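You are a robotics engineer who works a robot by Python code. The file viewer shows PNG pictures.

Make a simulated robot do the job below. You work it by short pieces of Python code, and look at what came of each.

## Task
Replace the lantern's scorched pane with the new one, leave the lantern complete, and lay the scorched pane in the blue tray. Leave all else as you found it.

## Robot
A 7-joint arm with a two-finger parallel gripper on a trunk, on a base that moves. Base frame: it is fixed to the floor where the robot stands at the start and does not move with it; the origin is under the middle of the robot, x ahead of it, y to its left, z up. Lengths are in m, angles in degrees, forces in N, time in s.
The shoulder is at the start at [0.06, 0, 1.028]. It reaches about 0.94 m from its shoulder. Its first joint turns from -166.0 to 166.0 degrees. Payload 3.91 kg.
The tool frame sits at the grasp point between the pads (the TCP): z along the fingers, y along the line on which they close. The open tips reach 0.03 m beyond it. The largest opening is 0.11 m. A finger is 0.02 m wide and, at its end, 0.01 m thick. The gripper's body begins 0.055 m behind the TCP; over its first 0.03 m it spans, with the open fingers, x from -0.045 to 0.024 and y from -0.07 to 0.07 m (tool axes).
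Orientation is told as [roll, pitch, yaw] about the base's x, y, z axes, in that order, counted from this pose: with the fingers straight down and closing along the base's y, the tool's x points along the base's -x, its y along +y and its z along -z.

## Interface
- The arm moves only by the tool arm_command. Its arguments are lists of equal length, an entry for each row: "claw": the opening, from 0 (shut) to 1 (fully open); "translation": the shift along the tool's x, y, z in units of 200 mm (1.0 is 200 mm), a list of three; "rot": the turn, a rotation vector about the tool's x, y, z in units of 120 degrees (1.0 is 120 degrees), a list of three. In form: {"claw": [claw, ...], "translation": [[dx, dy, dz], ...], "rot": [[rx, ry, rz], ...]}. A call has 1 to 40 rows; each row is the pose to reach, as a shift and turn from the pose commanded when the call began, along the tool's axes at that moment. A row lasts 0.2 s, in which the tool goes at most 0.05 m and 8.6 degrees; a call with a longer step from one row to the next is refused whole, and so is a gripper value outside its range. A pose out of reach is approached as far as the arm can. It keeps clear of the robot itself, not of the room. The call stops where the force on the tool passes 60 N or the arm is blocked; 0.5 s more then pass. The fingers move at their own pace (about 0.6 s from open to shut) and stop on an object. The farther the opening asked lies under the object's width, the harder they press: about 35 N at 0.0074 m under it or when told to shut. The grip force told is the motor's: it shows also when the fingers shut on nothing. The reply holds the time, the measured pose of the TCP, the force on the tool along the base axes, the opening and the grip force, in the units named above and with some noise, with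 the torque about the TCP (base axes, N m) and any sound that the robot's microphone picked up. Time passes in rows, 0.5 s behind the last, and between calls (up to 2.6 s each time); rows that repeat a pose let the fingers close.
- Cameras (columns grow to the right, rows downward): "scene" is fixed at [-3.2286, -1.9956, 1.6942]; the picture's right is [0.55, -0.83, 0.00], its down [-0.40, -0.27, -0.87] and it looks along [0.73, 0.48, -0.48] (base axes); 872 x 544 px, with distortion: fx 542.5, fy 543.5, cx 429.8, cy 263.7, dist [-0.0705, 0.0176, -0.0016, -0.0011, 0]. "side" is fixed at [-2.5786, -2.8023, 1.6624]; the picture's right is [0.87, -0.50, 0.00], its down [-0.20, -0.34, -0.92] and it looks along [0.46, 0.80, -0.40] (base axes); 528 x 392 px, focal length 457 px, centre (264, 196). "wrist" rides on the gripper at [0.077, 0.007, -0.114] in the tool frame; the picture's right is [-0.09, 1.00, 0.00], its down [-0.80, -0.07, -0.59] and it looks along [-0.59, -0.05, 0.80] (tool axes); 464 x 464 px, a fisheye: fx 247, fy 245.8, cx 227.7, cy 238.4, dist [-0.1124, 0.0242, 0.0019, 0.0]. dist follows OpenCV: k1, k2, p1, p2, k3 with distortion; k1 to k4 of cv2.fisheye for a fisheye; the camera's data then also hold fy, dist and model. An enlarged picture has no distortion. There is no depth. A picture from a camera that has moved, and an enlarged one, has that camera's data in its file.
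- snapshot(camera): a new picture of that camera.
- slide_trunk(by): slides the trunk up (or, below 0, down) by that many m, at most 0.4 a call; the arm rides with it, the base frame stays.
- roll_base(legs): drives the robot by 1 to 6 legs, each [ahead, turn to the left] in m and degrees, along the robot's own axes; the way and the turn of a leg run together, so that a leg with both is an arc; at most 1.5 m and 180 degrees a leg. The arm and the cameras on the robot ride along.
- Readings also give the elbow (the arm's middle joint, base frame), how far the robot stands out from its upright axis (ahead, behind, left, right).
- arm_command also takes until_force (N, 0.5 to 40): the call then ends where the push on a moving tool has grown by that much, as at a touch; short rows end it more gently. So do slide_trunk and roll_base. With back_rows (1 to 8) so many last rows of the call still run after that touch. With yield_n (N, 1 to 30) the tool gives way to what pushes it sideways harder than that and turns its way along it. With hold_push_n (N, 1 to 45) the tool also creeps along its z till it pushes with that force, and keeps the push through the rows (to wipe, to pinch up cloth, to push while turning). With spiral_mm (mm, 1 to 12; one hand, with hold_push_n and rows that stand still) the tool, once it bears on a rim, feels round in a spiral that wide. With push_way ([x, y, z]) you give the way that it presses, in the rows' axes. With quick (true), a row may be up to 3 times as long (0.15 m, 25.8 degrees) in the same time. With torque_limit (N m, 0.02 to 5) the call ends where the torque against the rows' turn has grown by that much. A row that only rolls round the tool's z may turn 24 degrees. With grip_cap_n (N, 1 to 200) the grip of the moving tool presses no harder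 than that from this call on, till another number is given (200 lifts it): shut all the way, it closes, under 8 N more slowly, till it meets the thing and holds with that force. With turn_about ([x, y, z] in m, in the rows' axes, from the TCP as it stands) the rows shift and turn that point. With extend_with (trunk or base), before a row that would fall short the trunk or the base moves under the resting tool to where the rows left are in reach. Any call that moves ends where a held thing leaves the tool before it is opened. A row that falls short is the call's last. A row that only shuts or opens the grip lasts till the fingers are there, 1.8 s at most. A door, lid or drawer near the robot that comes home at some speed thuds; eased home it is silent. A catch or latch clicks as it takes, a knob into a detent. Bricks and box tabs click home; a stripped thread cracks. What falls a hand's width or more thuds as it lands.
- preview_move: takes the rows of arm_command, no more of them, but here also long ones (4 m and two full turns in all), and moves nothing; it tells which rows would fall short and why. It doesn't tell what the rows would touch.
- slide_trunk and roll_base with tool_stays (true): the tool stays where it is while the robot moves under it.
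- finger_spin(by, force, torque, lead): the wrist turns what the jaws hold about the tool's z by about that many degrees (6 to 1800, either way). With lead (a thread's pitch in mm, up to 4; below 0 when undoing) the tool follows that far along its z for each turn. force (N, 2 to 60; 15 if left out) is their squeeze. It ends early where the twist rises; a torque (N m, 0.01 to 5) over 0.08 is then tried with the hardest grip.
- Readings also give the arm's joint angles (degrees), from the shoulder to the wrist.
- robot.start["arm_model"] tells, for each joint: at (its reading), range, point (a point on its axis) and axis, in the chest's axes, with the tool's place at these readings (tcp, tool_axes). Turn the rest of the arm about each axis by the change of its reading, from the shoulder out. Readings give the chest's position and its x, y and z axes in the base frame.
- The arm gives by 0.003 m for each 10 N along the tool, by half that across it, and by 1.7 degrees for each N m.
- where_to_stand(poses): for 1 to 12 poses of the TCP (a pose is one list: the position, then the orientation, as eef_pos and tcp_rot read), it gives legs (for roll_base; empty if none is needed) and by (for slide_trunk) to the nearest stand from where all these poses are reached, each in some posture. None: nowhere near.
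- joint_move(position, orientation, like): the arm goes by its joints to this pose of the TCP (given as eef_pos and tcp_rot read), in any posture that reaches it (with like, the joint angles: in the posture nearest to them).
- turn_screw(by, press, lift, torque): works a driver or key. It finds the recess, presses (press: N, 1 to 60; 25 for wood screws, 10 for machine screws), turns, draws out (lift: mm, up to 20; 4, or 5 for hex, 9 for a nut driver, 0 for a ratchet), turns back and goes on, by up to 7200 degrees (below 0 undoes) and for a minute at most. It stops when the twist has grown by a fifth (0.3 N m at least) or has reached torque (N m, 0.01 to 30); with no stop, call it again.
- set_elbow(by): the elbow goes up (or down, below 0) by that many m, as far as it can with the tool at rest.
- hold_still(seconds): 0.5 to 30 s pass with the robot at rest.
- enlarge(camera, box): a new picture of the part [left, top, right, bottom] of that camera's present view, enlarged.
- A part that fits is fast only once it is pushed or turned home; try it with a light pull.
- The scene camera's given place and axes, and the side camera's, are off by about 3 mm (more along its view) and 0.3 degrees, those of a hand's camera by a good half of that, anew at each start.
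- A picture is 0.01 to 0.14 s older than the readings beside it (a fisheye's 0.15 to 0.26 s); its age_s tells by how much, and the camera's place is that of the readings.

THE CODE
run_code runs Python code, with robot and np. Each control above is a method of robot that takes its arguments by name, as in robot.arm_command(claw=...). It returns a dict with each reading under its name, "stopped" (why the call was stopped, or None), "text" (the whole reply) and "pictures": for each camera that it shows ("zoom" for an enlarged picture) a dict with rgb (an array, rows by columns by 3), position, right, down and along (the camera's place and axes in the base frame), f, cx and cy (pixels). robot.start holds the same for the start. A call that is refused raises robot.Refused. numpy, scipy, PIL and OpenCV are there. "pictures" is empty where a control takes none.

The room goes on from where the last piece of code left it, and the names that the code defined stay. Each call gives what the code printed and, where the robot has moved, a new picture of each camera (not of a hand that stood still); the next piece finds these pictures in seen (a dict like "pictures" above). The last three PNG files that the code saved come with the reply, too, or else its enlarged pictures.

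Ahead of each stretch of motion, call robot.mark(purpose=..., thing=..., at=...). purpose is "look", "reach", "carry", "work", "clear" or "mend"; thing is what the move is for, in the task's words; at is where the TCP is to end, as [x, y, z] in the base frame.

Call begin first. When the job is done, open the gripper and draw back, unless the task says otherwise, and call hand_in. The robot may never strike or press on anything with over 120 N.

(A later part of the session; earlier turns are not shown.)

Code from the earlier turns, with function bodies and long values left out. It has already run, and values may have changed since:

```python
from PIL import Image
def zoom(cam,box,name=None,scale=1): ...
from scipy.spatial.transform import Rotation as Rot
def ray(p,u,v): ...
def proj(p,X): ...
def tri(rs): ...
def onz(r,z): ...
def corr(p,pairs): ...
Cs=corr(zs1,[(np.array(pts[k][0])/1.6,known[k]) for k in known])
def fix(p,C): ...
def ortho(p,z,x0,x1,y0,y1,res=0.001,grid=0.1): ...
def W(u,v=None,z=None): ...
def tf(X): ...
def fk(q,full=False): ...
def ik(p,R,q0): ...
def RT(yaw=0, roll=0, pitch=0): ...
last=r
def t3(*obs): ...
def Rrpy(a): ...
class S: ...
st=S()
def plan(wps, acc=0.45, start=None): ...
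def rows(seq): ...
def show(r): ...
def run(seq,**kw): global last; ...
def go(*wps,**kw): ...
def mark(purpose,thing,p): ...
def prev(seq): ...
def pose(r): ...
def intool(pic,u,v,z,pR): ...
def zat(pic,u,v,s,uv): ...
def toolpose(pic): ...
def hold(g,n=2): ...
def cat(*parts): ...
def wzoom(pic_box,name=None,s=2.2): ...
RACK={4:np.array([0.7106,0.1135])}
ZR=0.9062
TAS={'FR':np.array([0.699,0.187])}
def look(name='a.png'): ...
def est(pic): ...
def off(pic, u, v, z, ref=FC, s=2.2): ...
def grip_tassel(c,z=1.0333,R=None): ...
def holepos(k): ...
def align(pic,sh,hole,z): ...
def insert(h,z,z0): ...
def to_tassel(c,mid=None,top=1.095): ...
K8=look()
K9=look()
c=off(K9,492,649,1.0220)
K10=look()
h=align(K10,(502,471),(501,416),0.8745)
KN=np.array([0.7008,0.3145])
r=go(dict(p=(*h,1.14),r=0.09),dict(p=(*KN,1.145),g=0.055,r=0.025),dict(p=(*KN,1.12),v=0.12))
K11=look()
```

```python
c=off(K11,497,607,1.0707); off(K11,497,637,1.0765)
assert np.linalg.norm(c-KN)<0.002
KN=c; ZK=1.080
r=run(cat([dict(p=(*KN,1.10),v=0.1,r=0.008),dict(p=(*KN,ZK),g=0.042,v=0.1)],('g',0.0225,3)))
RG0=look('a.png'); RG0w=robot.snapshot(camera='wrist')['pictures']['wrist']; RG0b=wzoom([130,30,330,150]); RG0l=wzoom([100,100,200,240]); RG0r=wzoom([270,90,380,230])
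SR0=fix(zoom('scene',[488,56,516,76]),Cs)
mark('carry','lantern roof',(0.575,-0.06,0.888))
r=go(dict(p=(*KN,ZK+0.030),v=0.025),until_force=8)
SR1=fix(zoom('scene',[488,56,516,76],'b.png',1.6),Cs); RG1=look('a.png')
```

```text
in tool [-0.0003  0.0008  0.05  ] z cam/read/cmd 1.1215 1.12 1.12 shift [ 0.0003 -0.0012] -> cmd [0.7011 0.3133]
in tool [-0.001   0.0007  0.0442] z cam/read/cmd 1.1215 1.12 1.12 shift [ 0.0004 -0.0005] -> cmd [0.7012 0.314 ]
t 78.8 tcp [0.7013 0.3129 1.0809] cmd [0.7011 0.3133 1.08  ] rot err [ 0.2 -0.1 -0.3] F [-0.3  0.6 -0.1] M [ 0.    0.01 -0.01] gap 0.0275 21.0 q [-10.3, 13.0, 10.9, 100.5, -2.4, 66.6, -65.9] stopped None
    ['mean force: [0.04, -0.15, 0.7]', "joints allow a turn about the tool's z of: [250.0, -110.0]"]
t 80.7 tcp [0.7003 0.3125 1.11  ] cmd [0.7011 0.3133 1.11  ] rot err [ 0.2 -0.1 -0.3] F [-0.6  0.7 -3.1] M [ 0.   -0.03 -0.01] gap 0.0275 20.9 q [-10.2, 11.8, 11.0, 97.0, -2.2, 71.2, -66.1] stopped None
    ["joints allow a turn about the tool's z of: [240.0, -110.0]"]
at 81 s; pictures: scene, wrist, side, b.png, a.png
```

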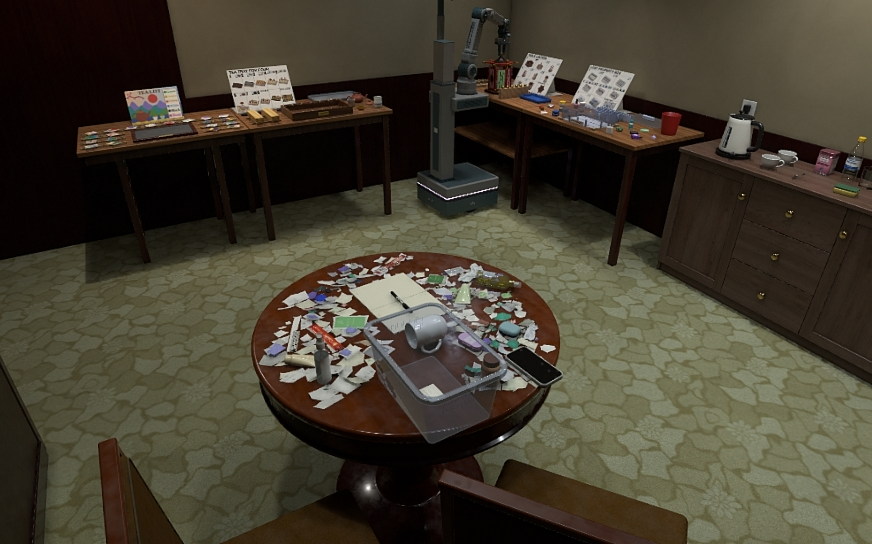

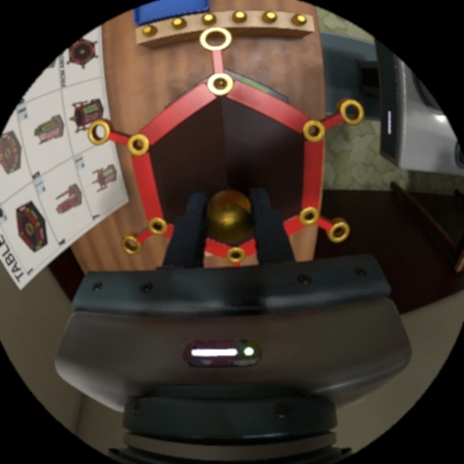

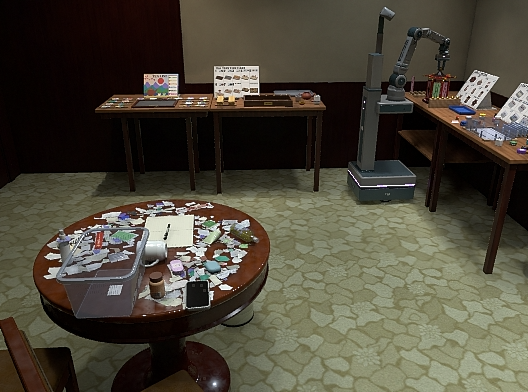

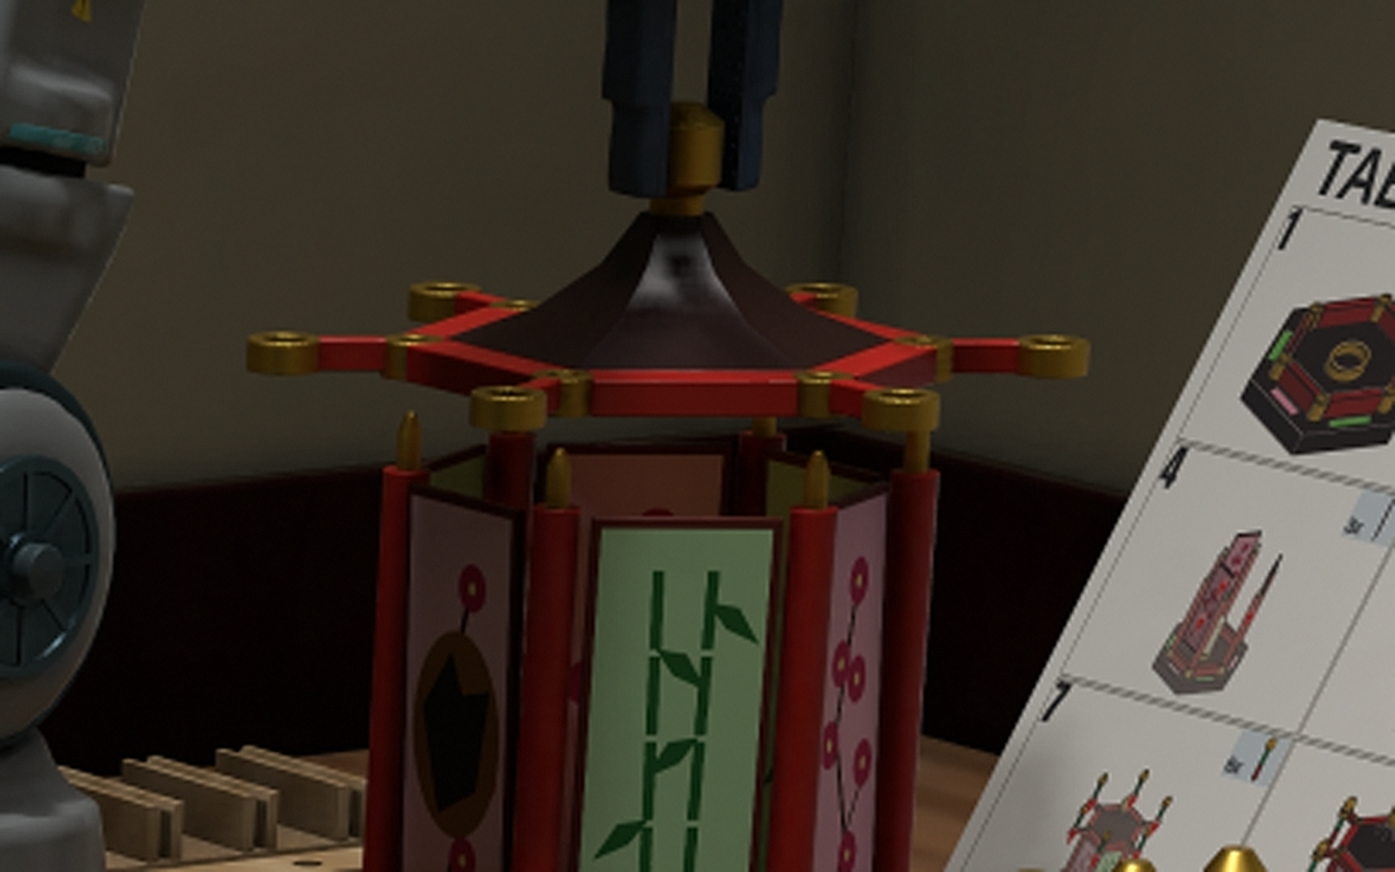

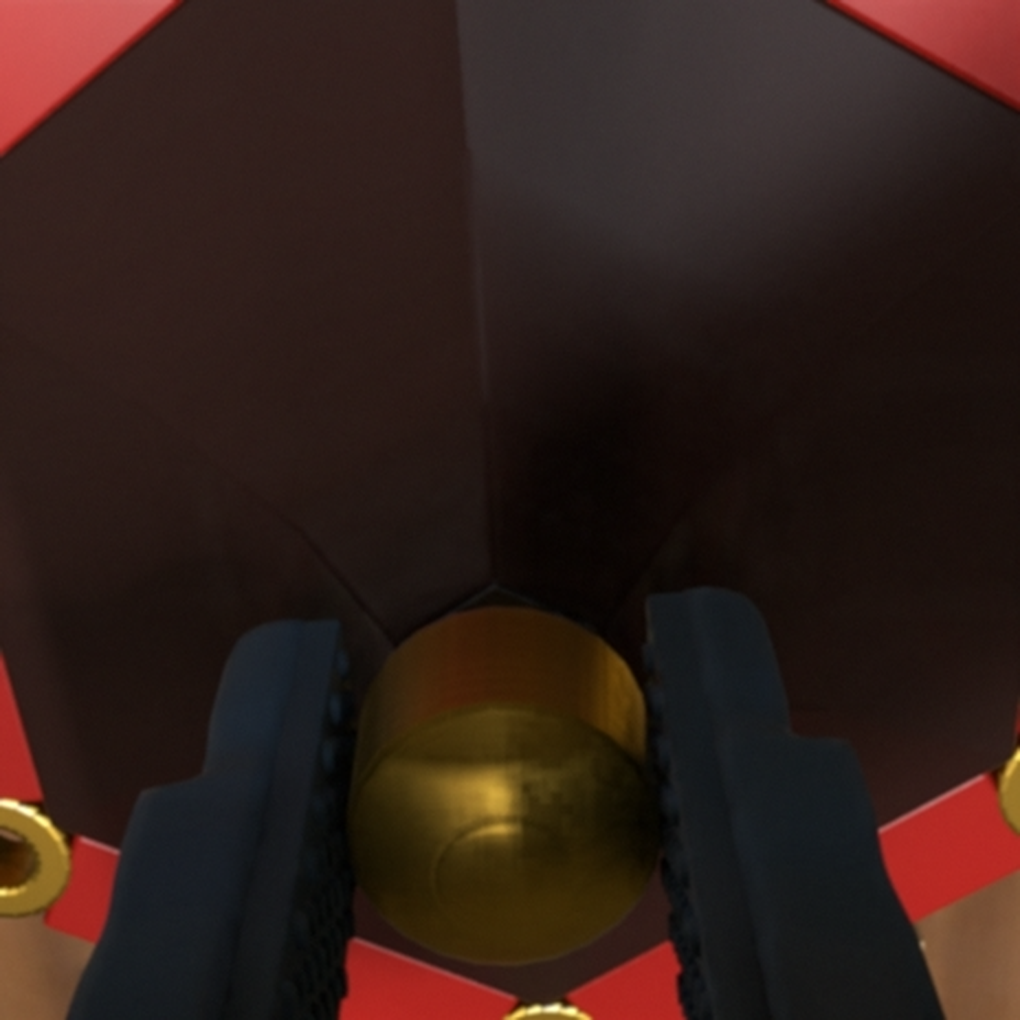

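```python
PK=np.array([0.574,-0.06])
sq=plan([dict(p=(*KN,1.14),v=0.12,r=0.025),dict(p=(*PK,1.14),r=0.12),dict(p=(*PK,0.92))],acc=0.35); prev(sq)
r=run(sq)
SP=fix(zoom('scene',[488,66,550,106],'b.png',1.6),Cs)
Image.fromarray(robot.snapshot(camera='wrist')['pictures']['wrist']['rgb']).resize((1160,1160),Image.LANCZOS).save('a.png')
```

```text
18 every row is in reach
t 84.8 tcp [ 0.5749 -0.0599  0.9186] cmd [ 0.574 -0.06   0.92 ] rot err [ 0.3 -0.1 -0.3] F [ 0.   1.3 -2.9] M [-0.02 -0.04 -0.01] gap 0.0275 21.1 q [18.5, 14.7, -19.9, 130.6, 8.9, 36.0, -132.8] stopped None
    ["joints allow a turn about the tool's z of: [360.0, -50.0]"]
at 85 s; pictures: scene, wrist, side, b.png, a.png
```

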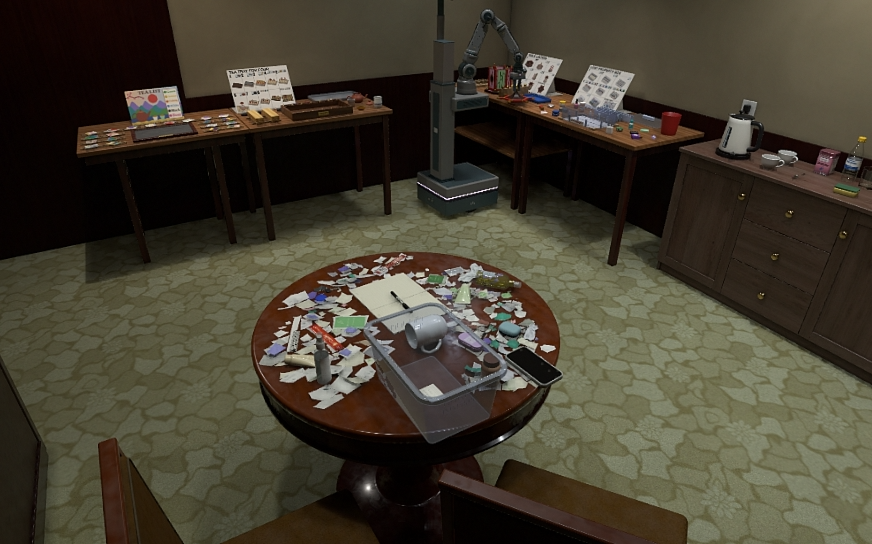

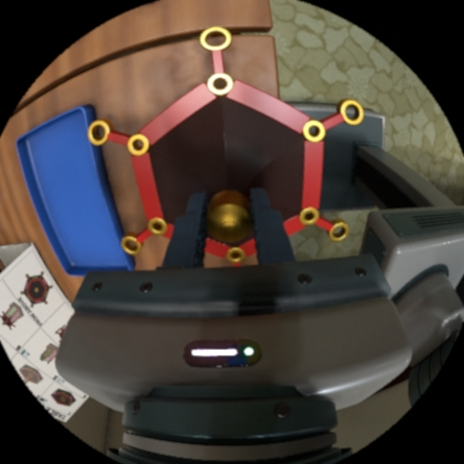

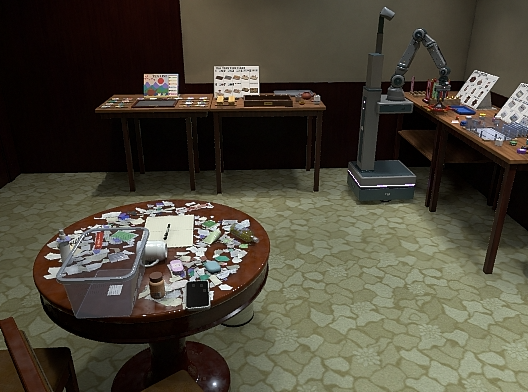

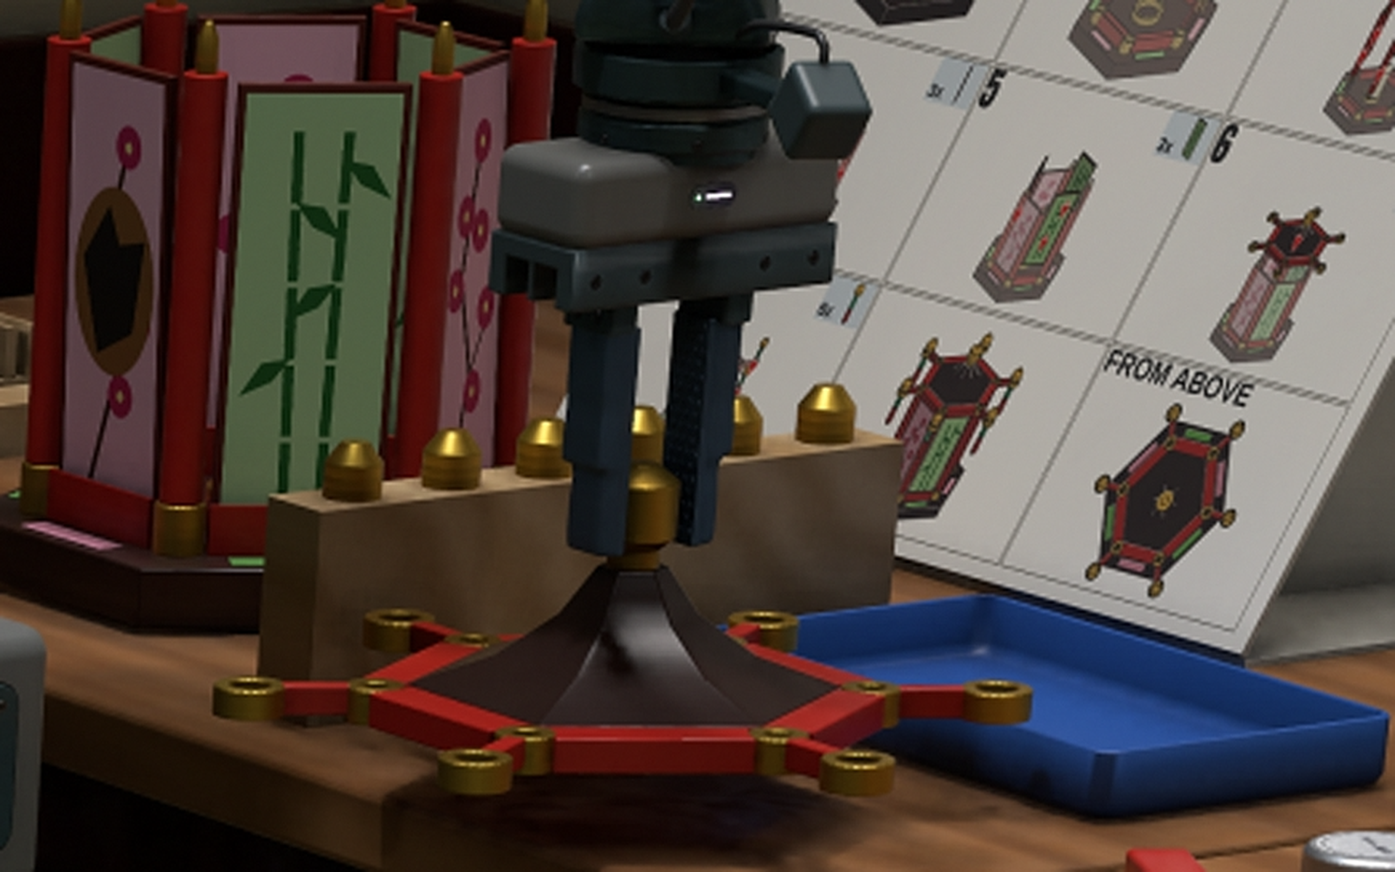

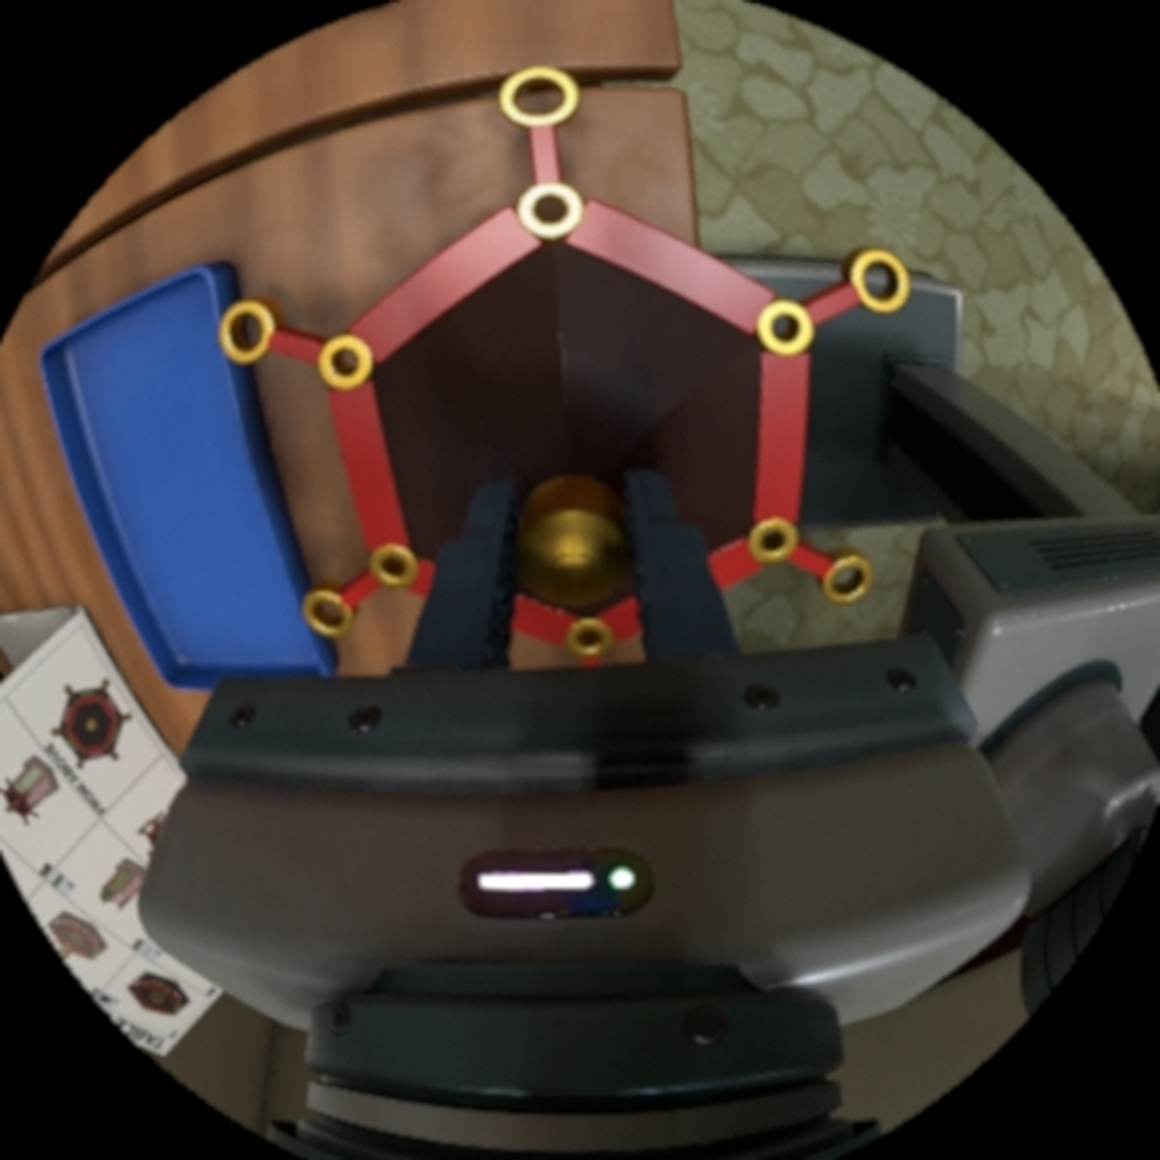

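```python
w=seen['wrist']
ring=tf(onz(ray(w,220/2.5-.3,332/2.5-.3),0.841)); rim=[tf(onz(ray(w,a/2.5-.3,b/2.5-.3),0.824)) for a,b in[(215,295),(243,420),(290,570)]]
print(ring,rim,'edge',tf(onz(ray(w,693/2.5-.3,200/2.5-.3),0.80)))
assert min(x[0] for x in rim)-ring[0]>0.003
r=go(dict(p=(*PK,0.886),v=0.02),until_force=2.5)
print(tf(toolpose(robot.snapshot(camera='wrist')['pictures']['wrist'])[0]))
SP2=fix(zoom('scene',[488,66,550,106],'b.png',1.6),Cs)
```

```text
[ 0.6976 -0.126   0.841 ] [array([ 0.7079, -0.1415,  0.824 ]), array([ 0.708 , -0.0841,  0.824 ]), array([ 0.7088, -0.009 ,  0.824 ])] edge [ 0.5227 -0.1454  0.8   ]
t 87.4 tcp [ 0.5745 -0.0597  0.8889] cmd [ 0.5745 -0.0597  0.8889] rot err [0. 0. 0.] F [ 0.7  0.6 -1.6] M [-0.02 -0.01 -0.01] gap 0.0275 20.5 q [20.4, 18.8, -18.0, 131.7, 11.7, 30.9, -135.2] stopped stopped in row 9: the force on the tool changed by as much as was asked; the commanded pose now lies on the row's line, as far along as the tool got
    ["joints allow a turn about the tool's z of: [360.0, -110.0]", "stopped in row 9: the force on the tool changed by as much as was asked; the commanded pose now lies on the row's line, as far along as the tool got"]
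[ 0.5757 -0.0603  0.889 ]
at 87 s; pictures: scene, wrist, side, b.png
```

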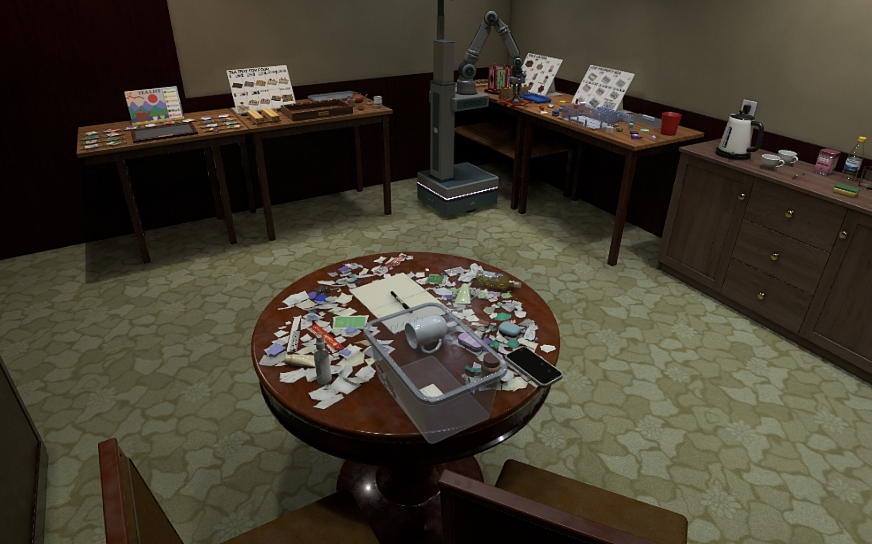

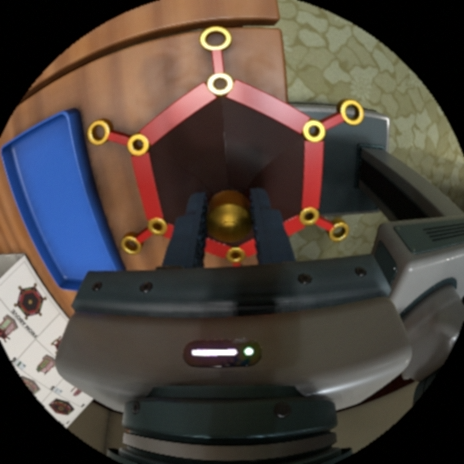

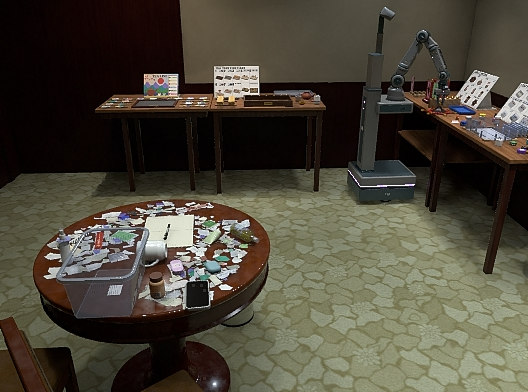

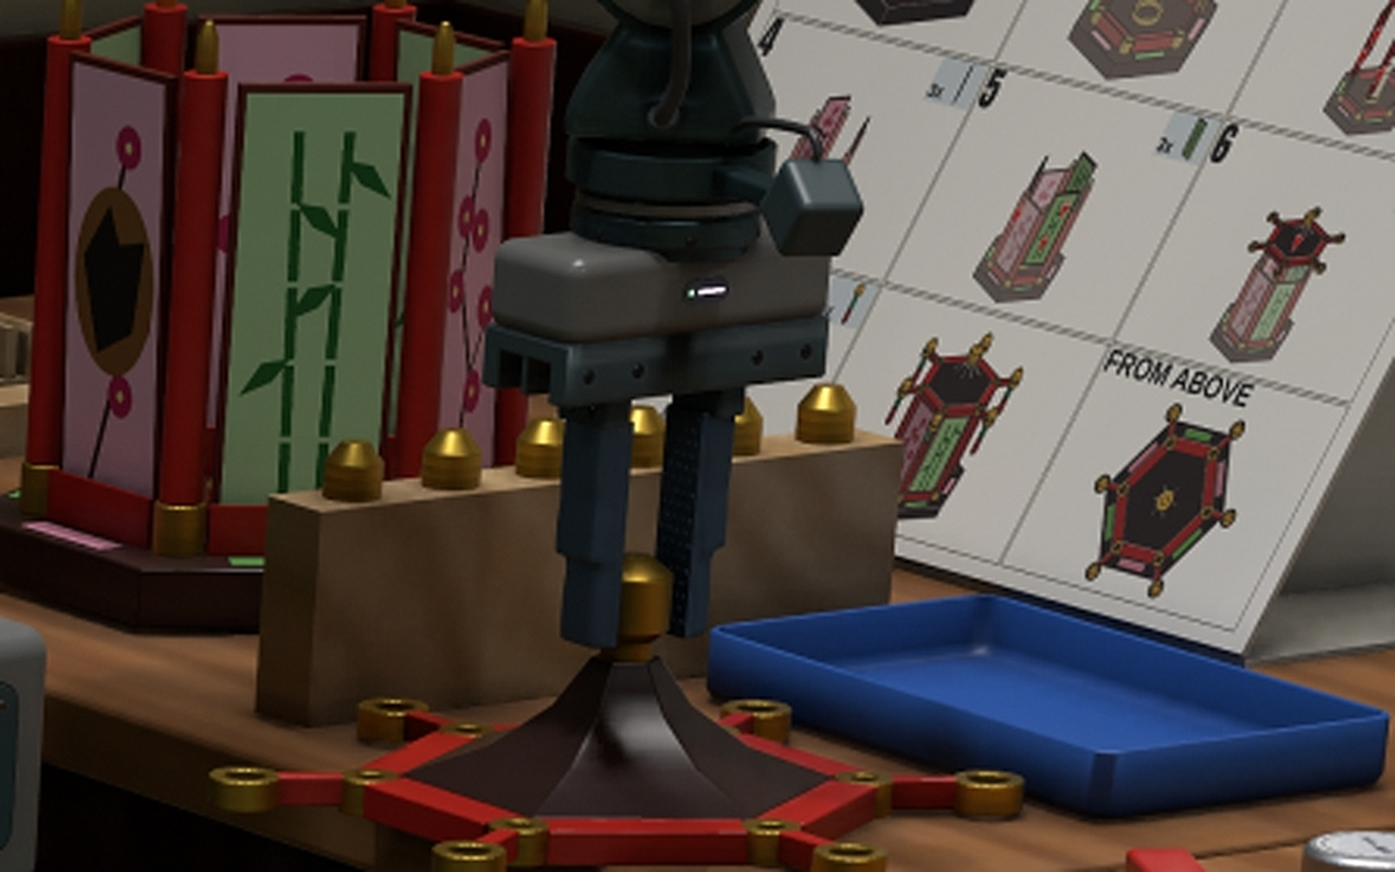

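```python
def run(seq,**kw):
    global last
    assert len(seq)<=40,len(seq)
    p0=st.p.copy(); r=robot.arm_command(**rows(seq),**kw); last=r
    if r['stopped']:
        m=np.array(r['eef_pos']); best=None; pp=[p0]+[s[0] for s in seq]
        for i in range(len(seq)):
            d=pp[i+1]-pp[i]; t=np.clip((m-pp[i])@d/max(d@d,1e-12),0,1); q=pp[i]+t*d; e=np.linalg.norm(q-m)
            if best is None or e<best[0]: best=(e,q,seq[i][1],seq[i][2])
        st.p,st.R,st.g=best[1:]
    else: st.p,st.R,st.g=seq[-1]
    st.log.append((st.p.copy(),st.R.copy(),r)); show(r); return r
st.p=W(*PK,0.8892); st.R=RT(90); ZP=0.8892
RP0=wzoom([130,30,330,150])
print('pane top',zat(SP,72,55,1.6,(0.627,0.347)),zat(SP,177,80,1.6,(0.627,0.282)))
mark('clear','lantern roof',(*PK,0.95)); run(hold(0.048,2))
PS=np.array([0.6272,0.3145]); mark('reach','scorched pane',(*PS,0.999))
r=go(dict(p=(*PK,0.94),r=0),dict(p=(*PK,1.08),r=0.11),dict(p=(*PS,1.08),g=0.03,r=0.03),dict(p=(*PS,1.045),v=0.12))
P1=wzoom([150,85,310,245],'a.png',2.4); P1b=wzoom([20,60,260,300],'b.png',2.4); SP3=fix(zoom('scene',[486,62,514,96],'c.png',1.6),Cs)
```

```text
pane top [0.6236 0.3495 0.9881] [0.6236 0.2845 0.9885]
t 88.1 tcp [ 0.5744 -0.059   0.8886] cmd [ 0.574  -0.06    0.8892] rot err [ 0.2 -0.1 -0.3] F [ 0.8  0.3 -0.2] M [-0.04  0.02  0.  ] gap 0.0479 0.1 q [20.4, 18.8, -18.0, 131.9, 11.7, 30.8, -135.2] stopped None
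    ['mean force: [0.15, 0.05, -0.66]', "joints allow a turn about the tool's z of: [360.0, -110.0]"]
t 92.1 tcp [0.6268 0.3155 1.0456] cmd [0.6272 0.3145 1.045 ] rot err [ 0.1 -0.   0. ] F [-0.1  0.3  0.7] M [-0.   -0.01 -0.01] gap 0.0295 0.0 q [-11.7, 5.6, 12.9, 116.3, -1.3, 58.2, -62.7] stopped None
    ["joints allow a turn about the tool's z of: [230.0, -110.0]"]
at 92 s; pictures: scene, wrist, side, a.png, b.png, c.png
```

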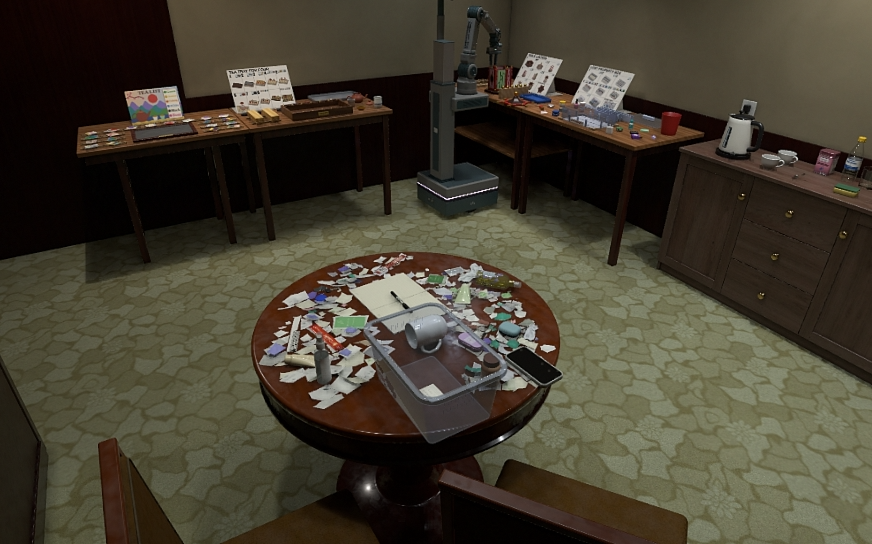

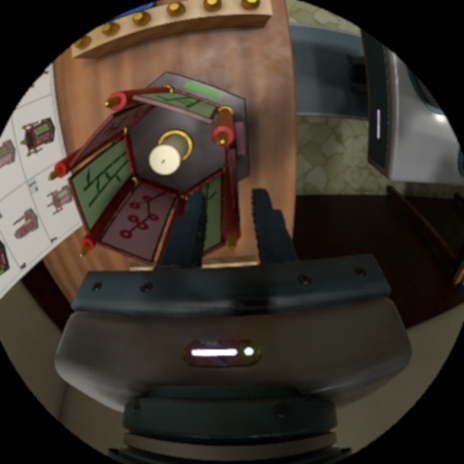

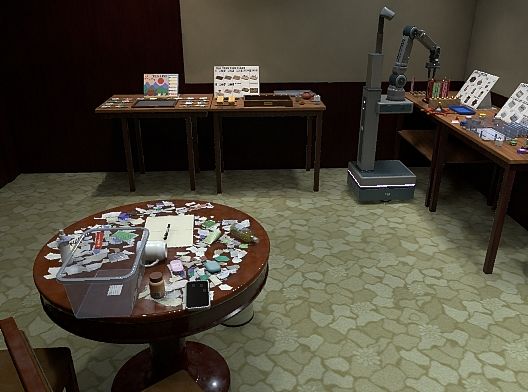

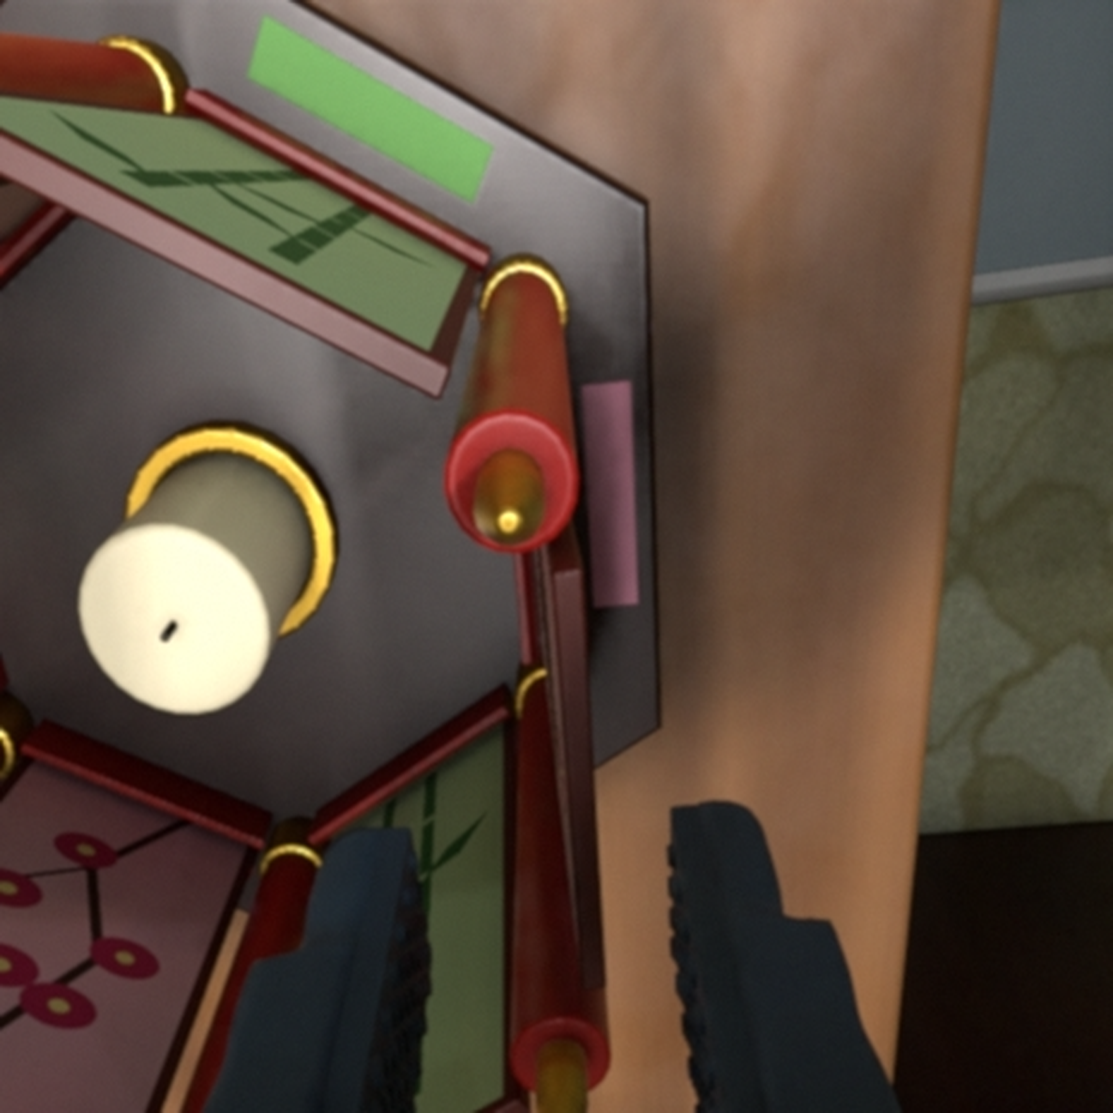

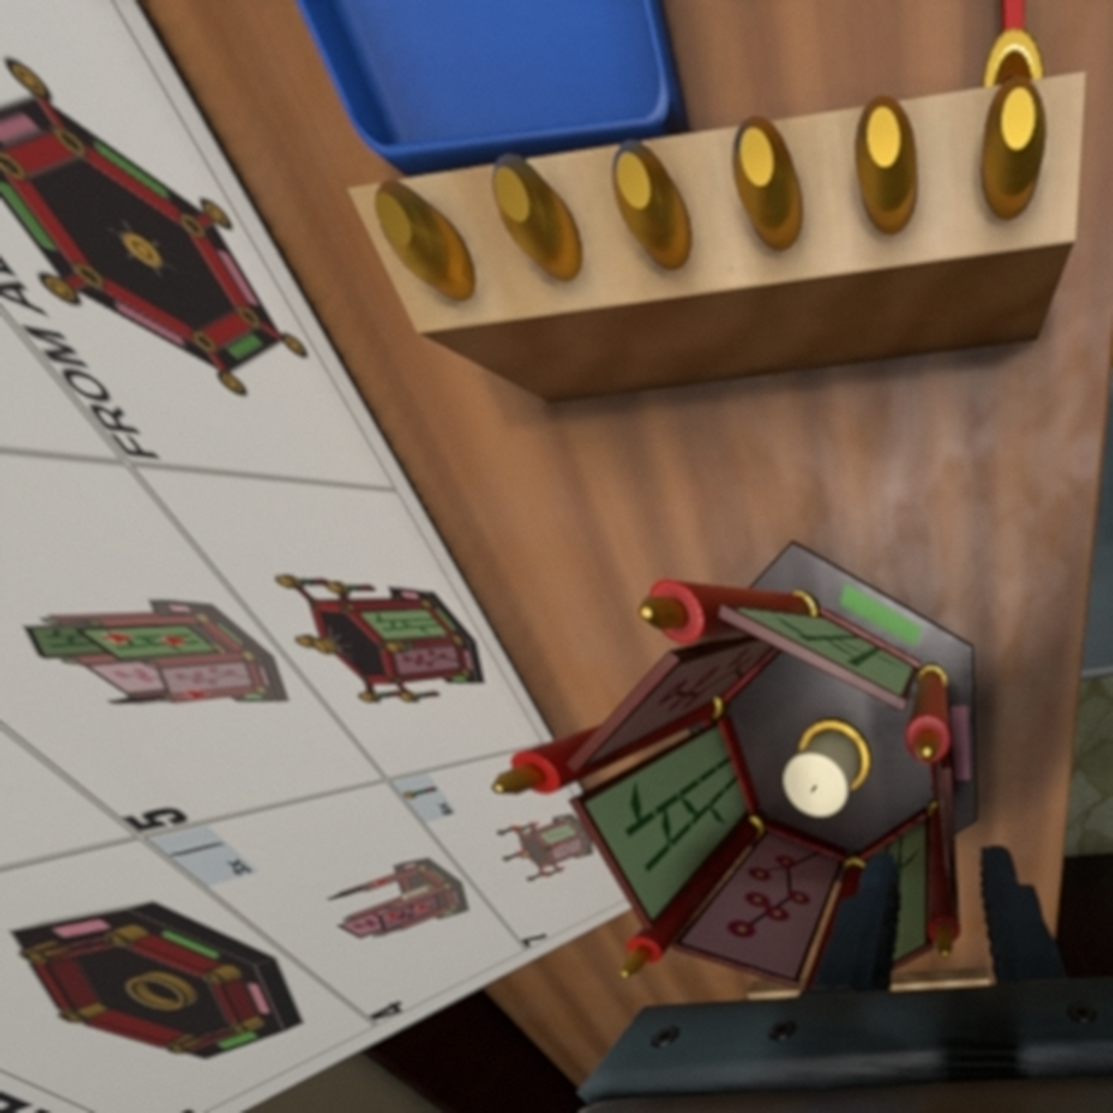

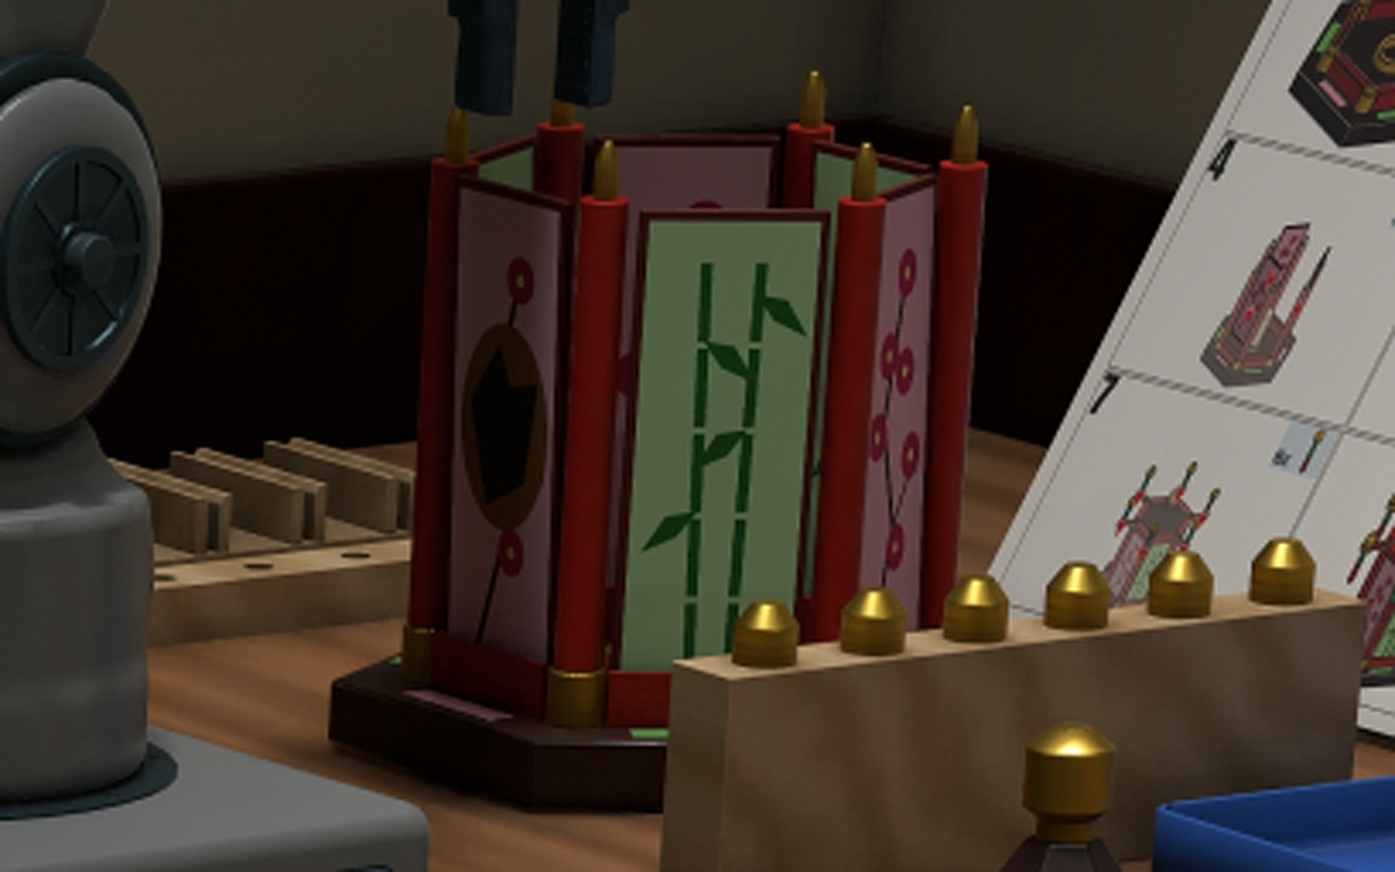

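```python
print('tool',tf(toolpose(P1)[0]),np.degrees(tf(Rot.from_matrix(toolpose(P1)[1]@RT(90).T).as_rotvec())))
for y in(626,672): print('collar',zat(SP3,417 if y==626 else 577,y,1.6,(0.627,0.357) if y==626 else (0.627,0.272)))
print('floor',zat(SP3,577,724,1.6,(0.627,0.272)),'shoulder',zat(SP3,604,200,1.6,(0.627,0.272)),'tip',zat(SP3,608,141,1.6,(0.627,0.272)),'wall top',zat(SP3,490,652,1.6,(0.622,0.3145)))
for n,a,z in[('pane near',(568,571),0.988),('pane far',(594,990),0.988),('post near',(512,481),0.9905),('post far',(560,1056),0.9905),('tip near',(509,522),1.011),('collar near',(523,303),0.838),('collar far',(555,706),0.838),('inner wall',(526,600),0.838),('inner wall',(531,660),0.838),('label',(609,493),0.821),('base',(647,204),0.821),('base',(659,728),0.821),('pane l',(557,571),0.988),('pane r',(580,571),0.988)]:
    print(n,tf(onz(ray(P1,a[0]/2.4,a[1]/2.4),z)),intool(P1,a[0]/2.4,a[1]/2.4,1.0455-z,toolpose(P1)))
P1c=wzoom([200,100,260,250],'a.png',2.4)
```

```text
tool [0.6277 0.314  1.044 ] [0.0495 0.047  0.1717]
collar [0.6235 0.3595 0.8418]
collar [0.627  0.272  0.8413]
floor [0.6278 0.2714 0.8243] shoulder [0.6269 0.2721 0.9921] tip [0.627  0.272  1.0106] wall top [0.6218 0.3146 0.841 ]
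pane near [0.6212 0.2842 0.988 ] [0.0294 0.0066 0.0575]
pane far [0.6217 0.3467 0.988 ] [-0.0337  0.0058  0.0575]
post near [0.6271 0.2726 0.9905] [0.0411 0.0007 0.055 ]
post far [0.6278 0.3569 0.9905] [-0.044  -0.0003  0.055 ]
tip near [0.627  0.2722 1.011 ] [0.0414 0.0007 0.0345]
collar near [0.6268 0.2705 0.838 ] [0.0435 0.0008 0.2075]
collar far [0.627  0.3584 0.838 ] [-0.0449  0.0004  0.2075]
inner wall [0.6318 0.3318 0.838 ] [-0.0181 -0.0044  0.2075]
inner wall [0.6319 0.3463 0.838 ] [-0.0327 -0.0045  0.2075]
label [0.6102 0.3135 0.821 ] [0.0003 0.0173 0.2245]
base [0.599  0.2563 0.821 ] [0.0577 0.0288 0.2245]
base [0.6001 0.3733 0.821 ] [-0.0598  0.0273  0.2245]
pane l [0.6226 0.2841 0.988 ] [0.0295 0.0052 0.0575]
pane r [0.6197 0.2843 0.988 ] [0.0292 0.0081 0.0575]
at 92 s; pictures: a.png
```

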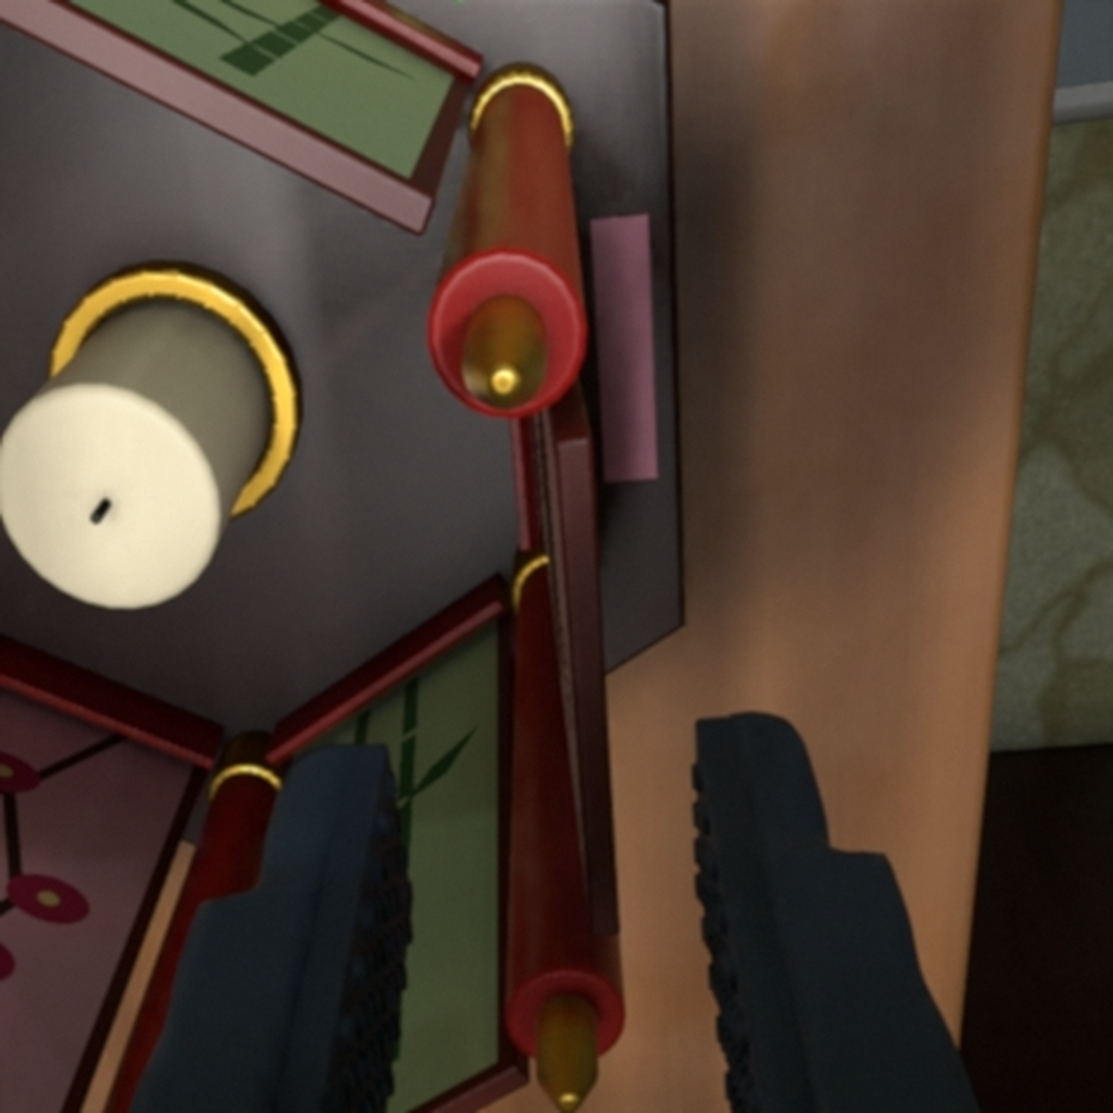

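```python
PS=np.array([0.6276,0.3148]); RPn=RT(89.6); ZS=0.999
r=run(cat([dict(p=(*PS,1.025),R=RPn,v=0.1,r=0.008),dict(p=(*PS,ZS),g=0.024,v=0.1)],('g',0.0003,3)))
Q0=wzoom([165,120,295,250],'a.png',2.2); SQ0=fix(zoom('scene',[486,62,514,96],'b.png',1.6),Cs)
print(tf(toolpose(Q0)[0]),np.degrees(tf(Rot.from_matrix(toolpose(Q0)[1]@RT(90).T).as_rotvec())))
mark('carry','scorched pane',(0.772,-0.101,0.8945))
r=go(dict(p=(*PS,ZS+0.03),v=0.025),until_force=5)
Q1=wzoom([165,120,295,250],'c.png',2.2); SQ1=fix(zoom('scene',[486,62,514,96],'d.png',1.6),Cs)
```

```text
t 94.2 tcp [0.6275 0.315  0.9985] cmd [0.6276 0.3148 0.999 ] rot err [ 0.1 -0.  -0.1] F [0.2 0.4 1. ] M [ 0.03 -0.01 -0.02] gap 0.003 35.0 q [-12.1, 9.3, 12.9, 120.3, -2.5, 50.6, -61.0] stopped None
    ['mean force: [-0.08, -0.01, 0.0]', "joints allow a turn about the tool's z of: [240.0, -110.0]"]
[0.6284 0.3146 0.9985] [ 0.0657  0.0183 -0.4414]
t 96.1 tcp [0.6289 0.3142 1.0283] cmd [0.6276 0.3148 1.029 ] rot err [ 0.1 -0.  -0.1] F [ 0.   0.  -1.3] M [-0.03  0.01  0.02] gap 0.003 34.7 q [-11.7, 6.9, 12.9, 117.7, -1.7, 55.6, -62.0] stopped None
    ["joints allow a turn about the tool's z of: [240.0, -110.0]"]
at 96 s; pictures: scene, wrist, side, b.png, c.png, d.png
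```

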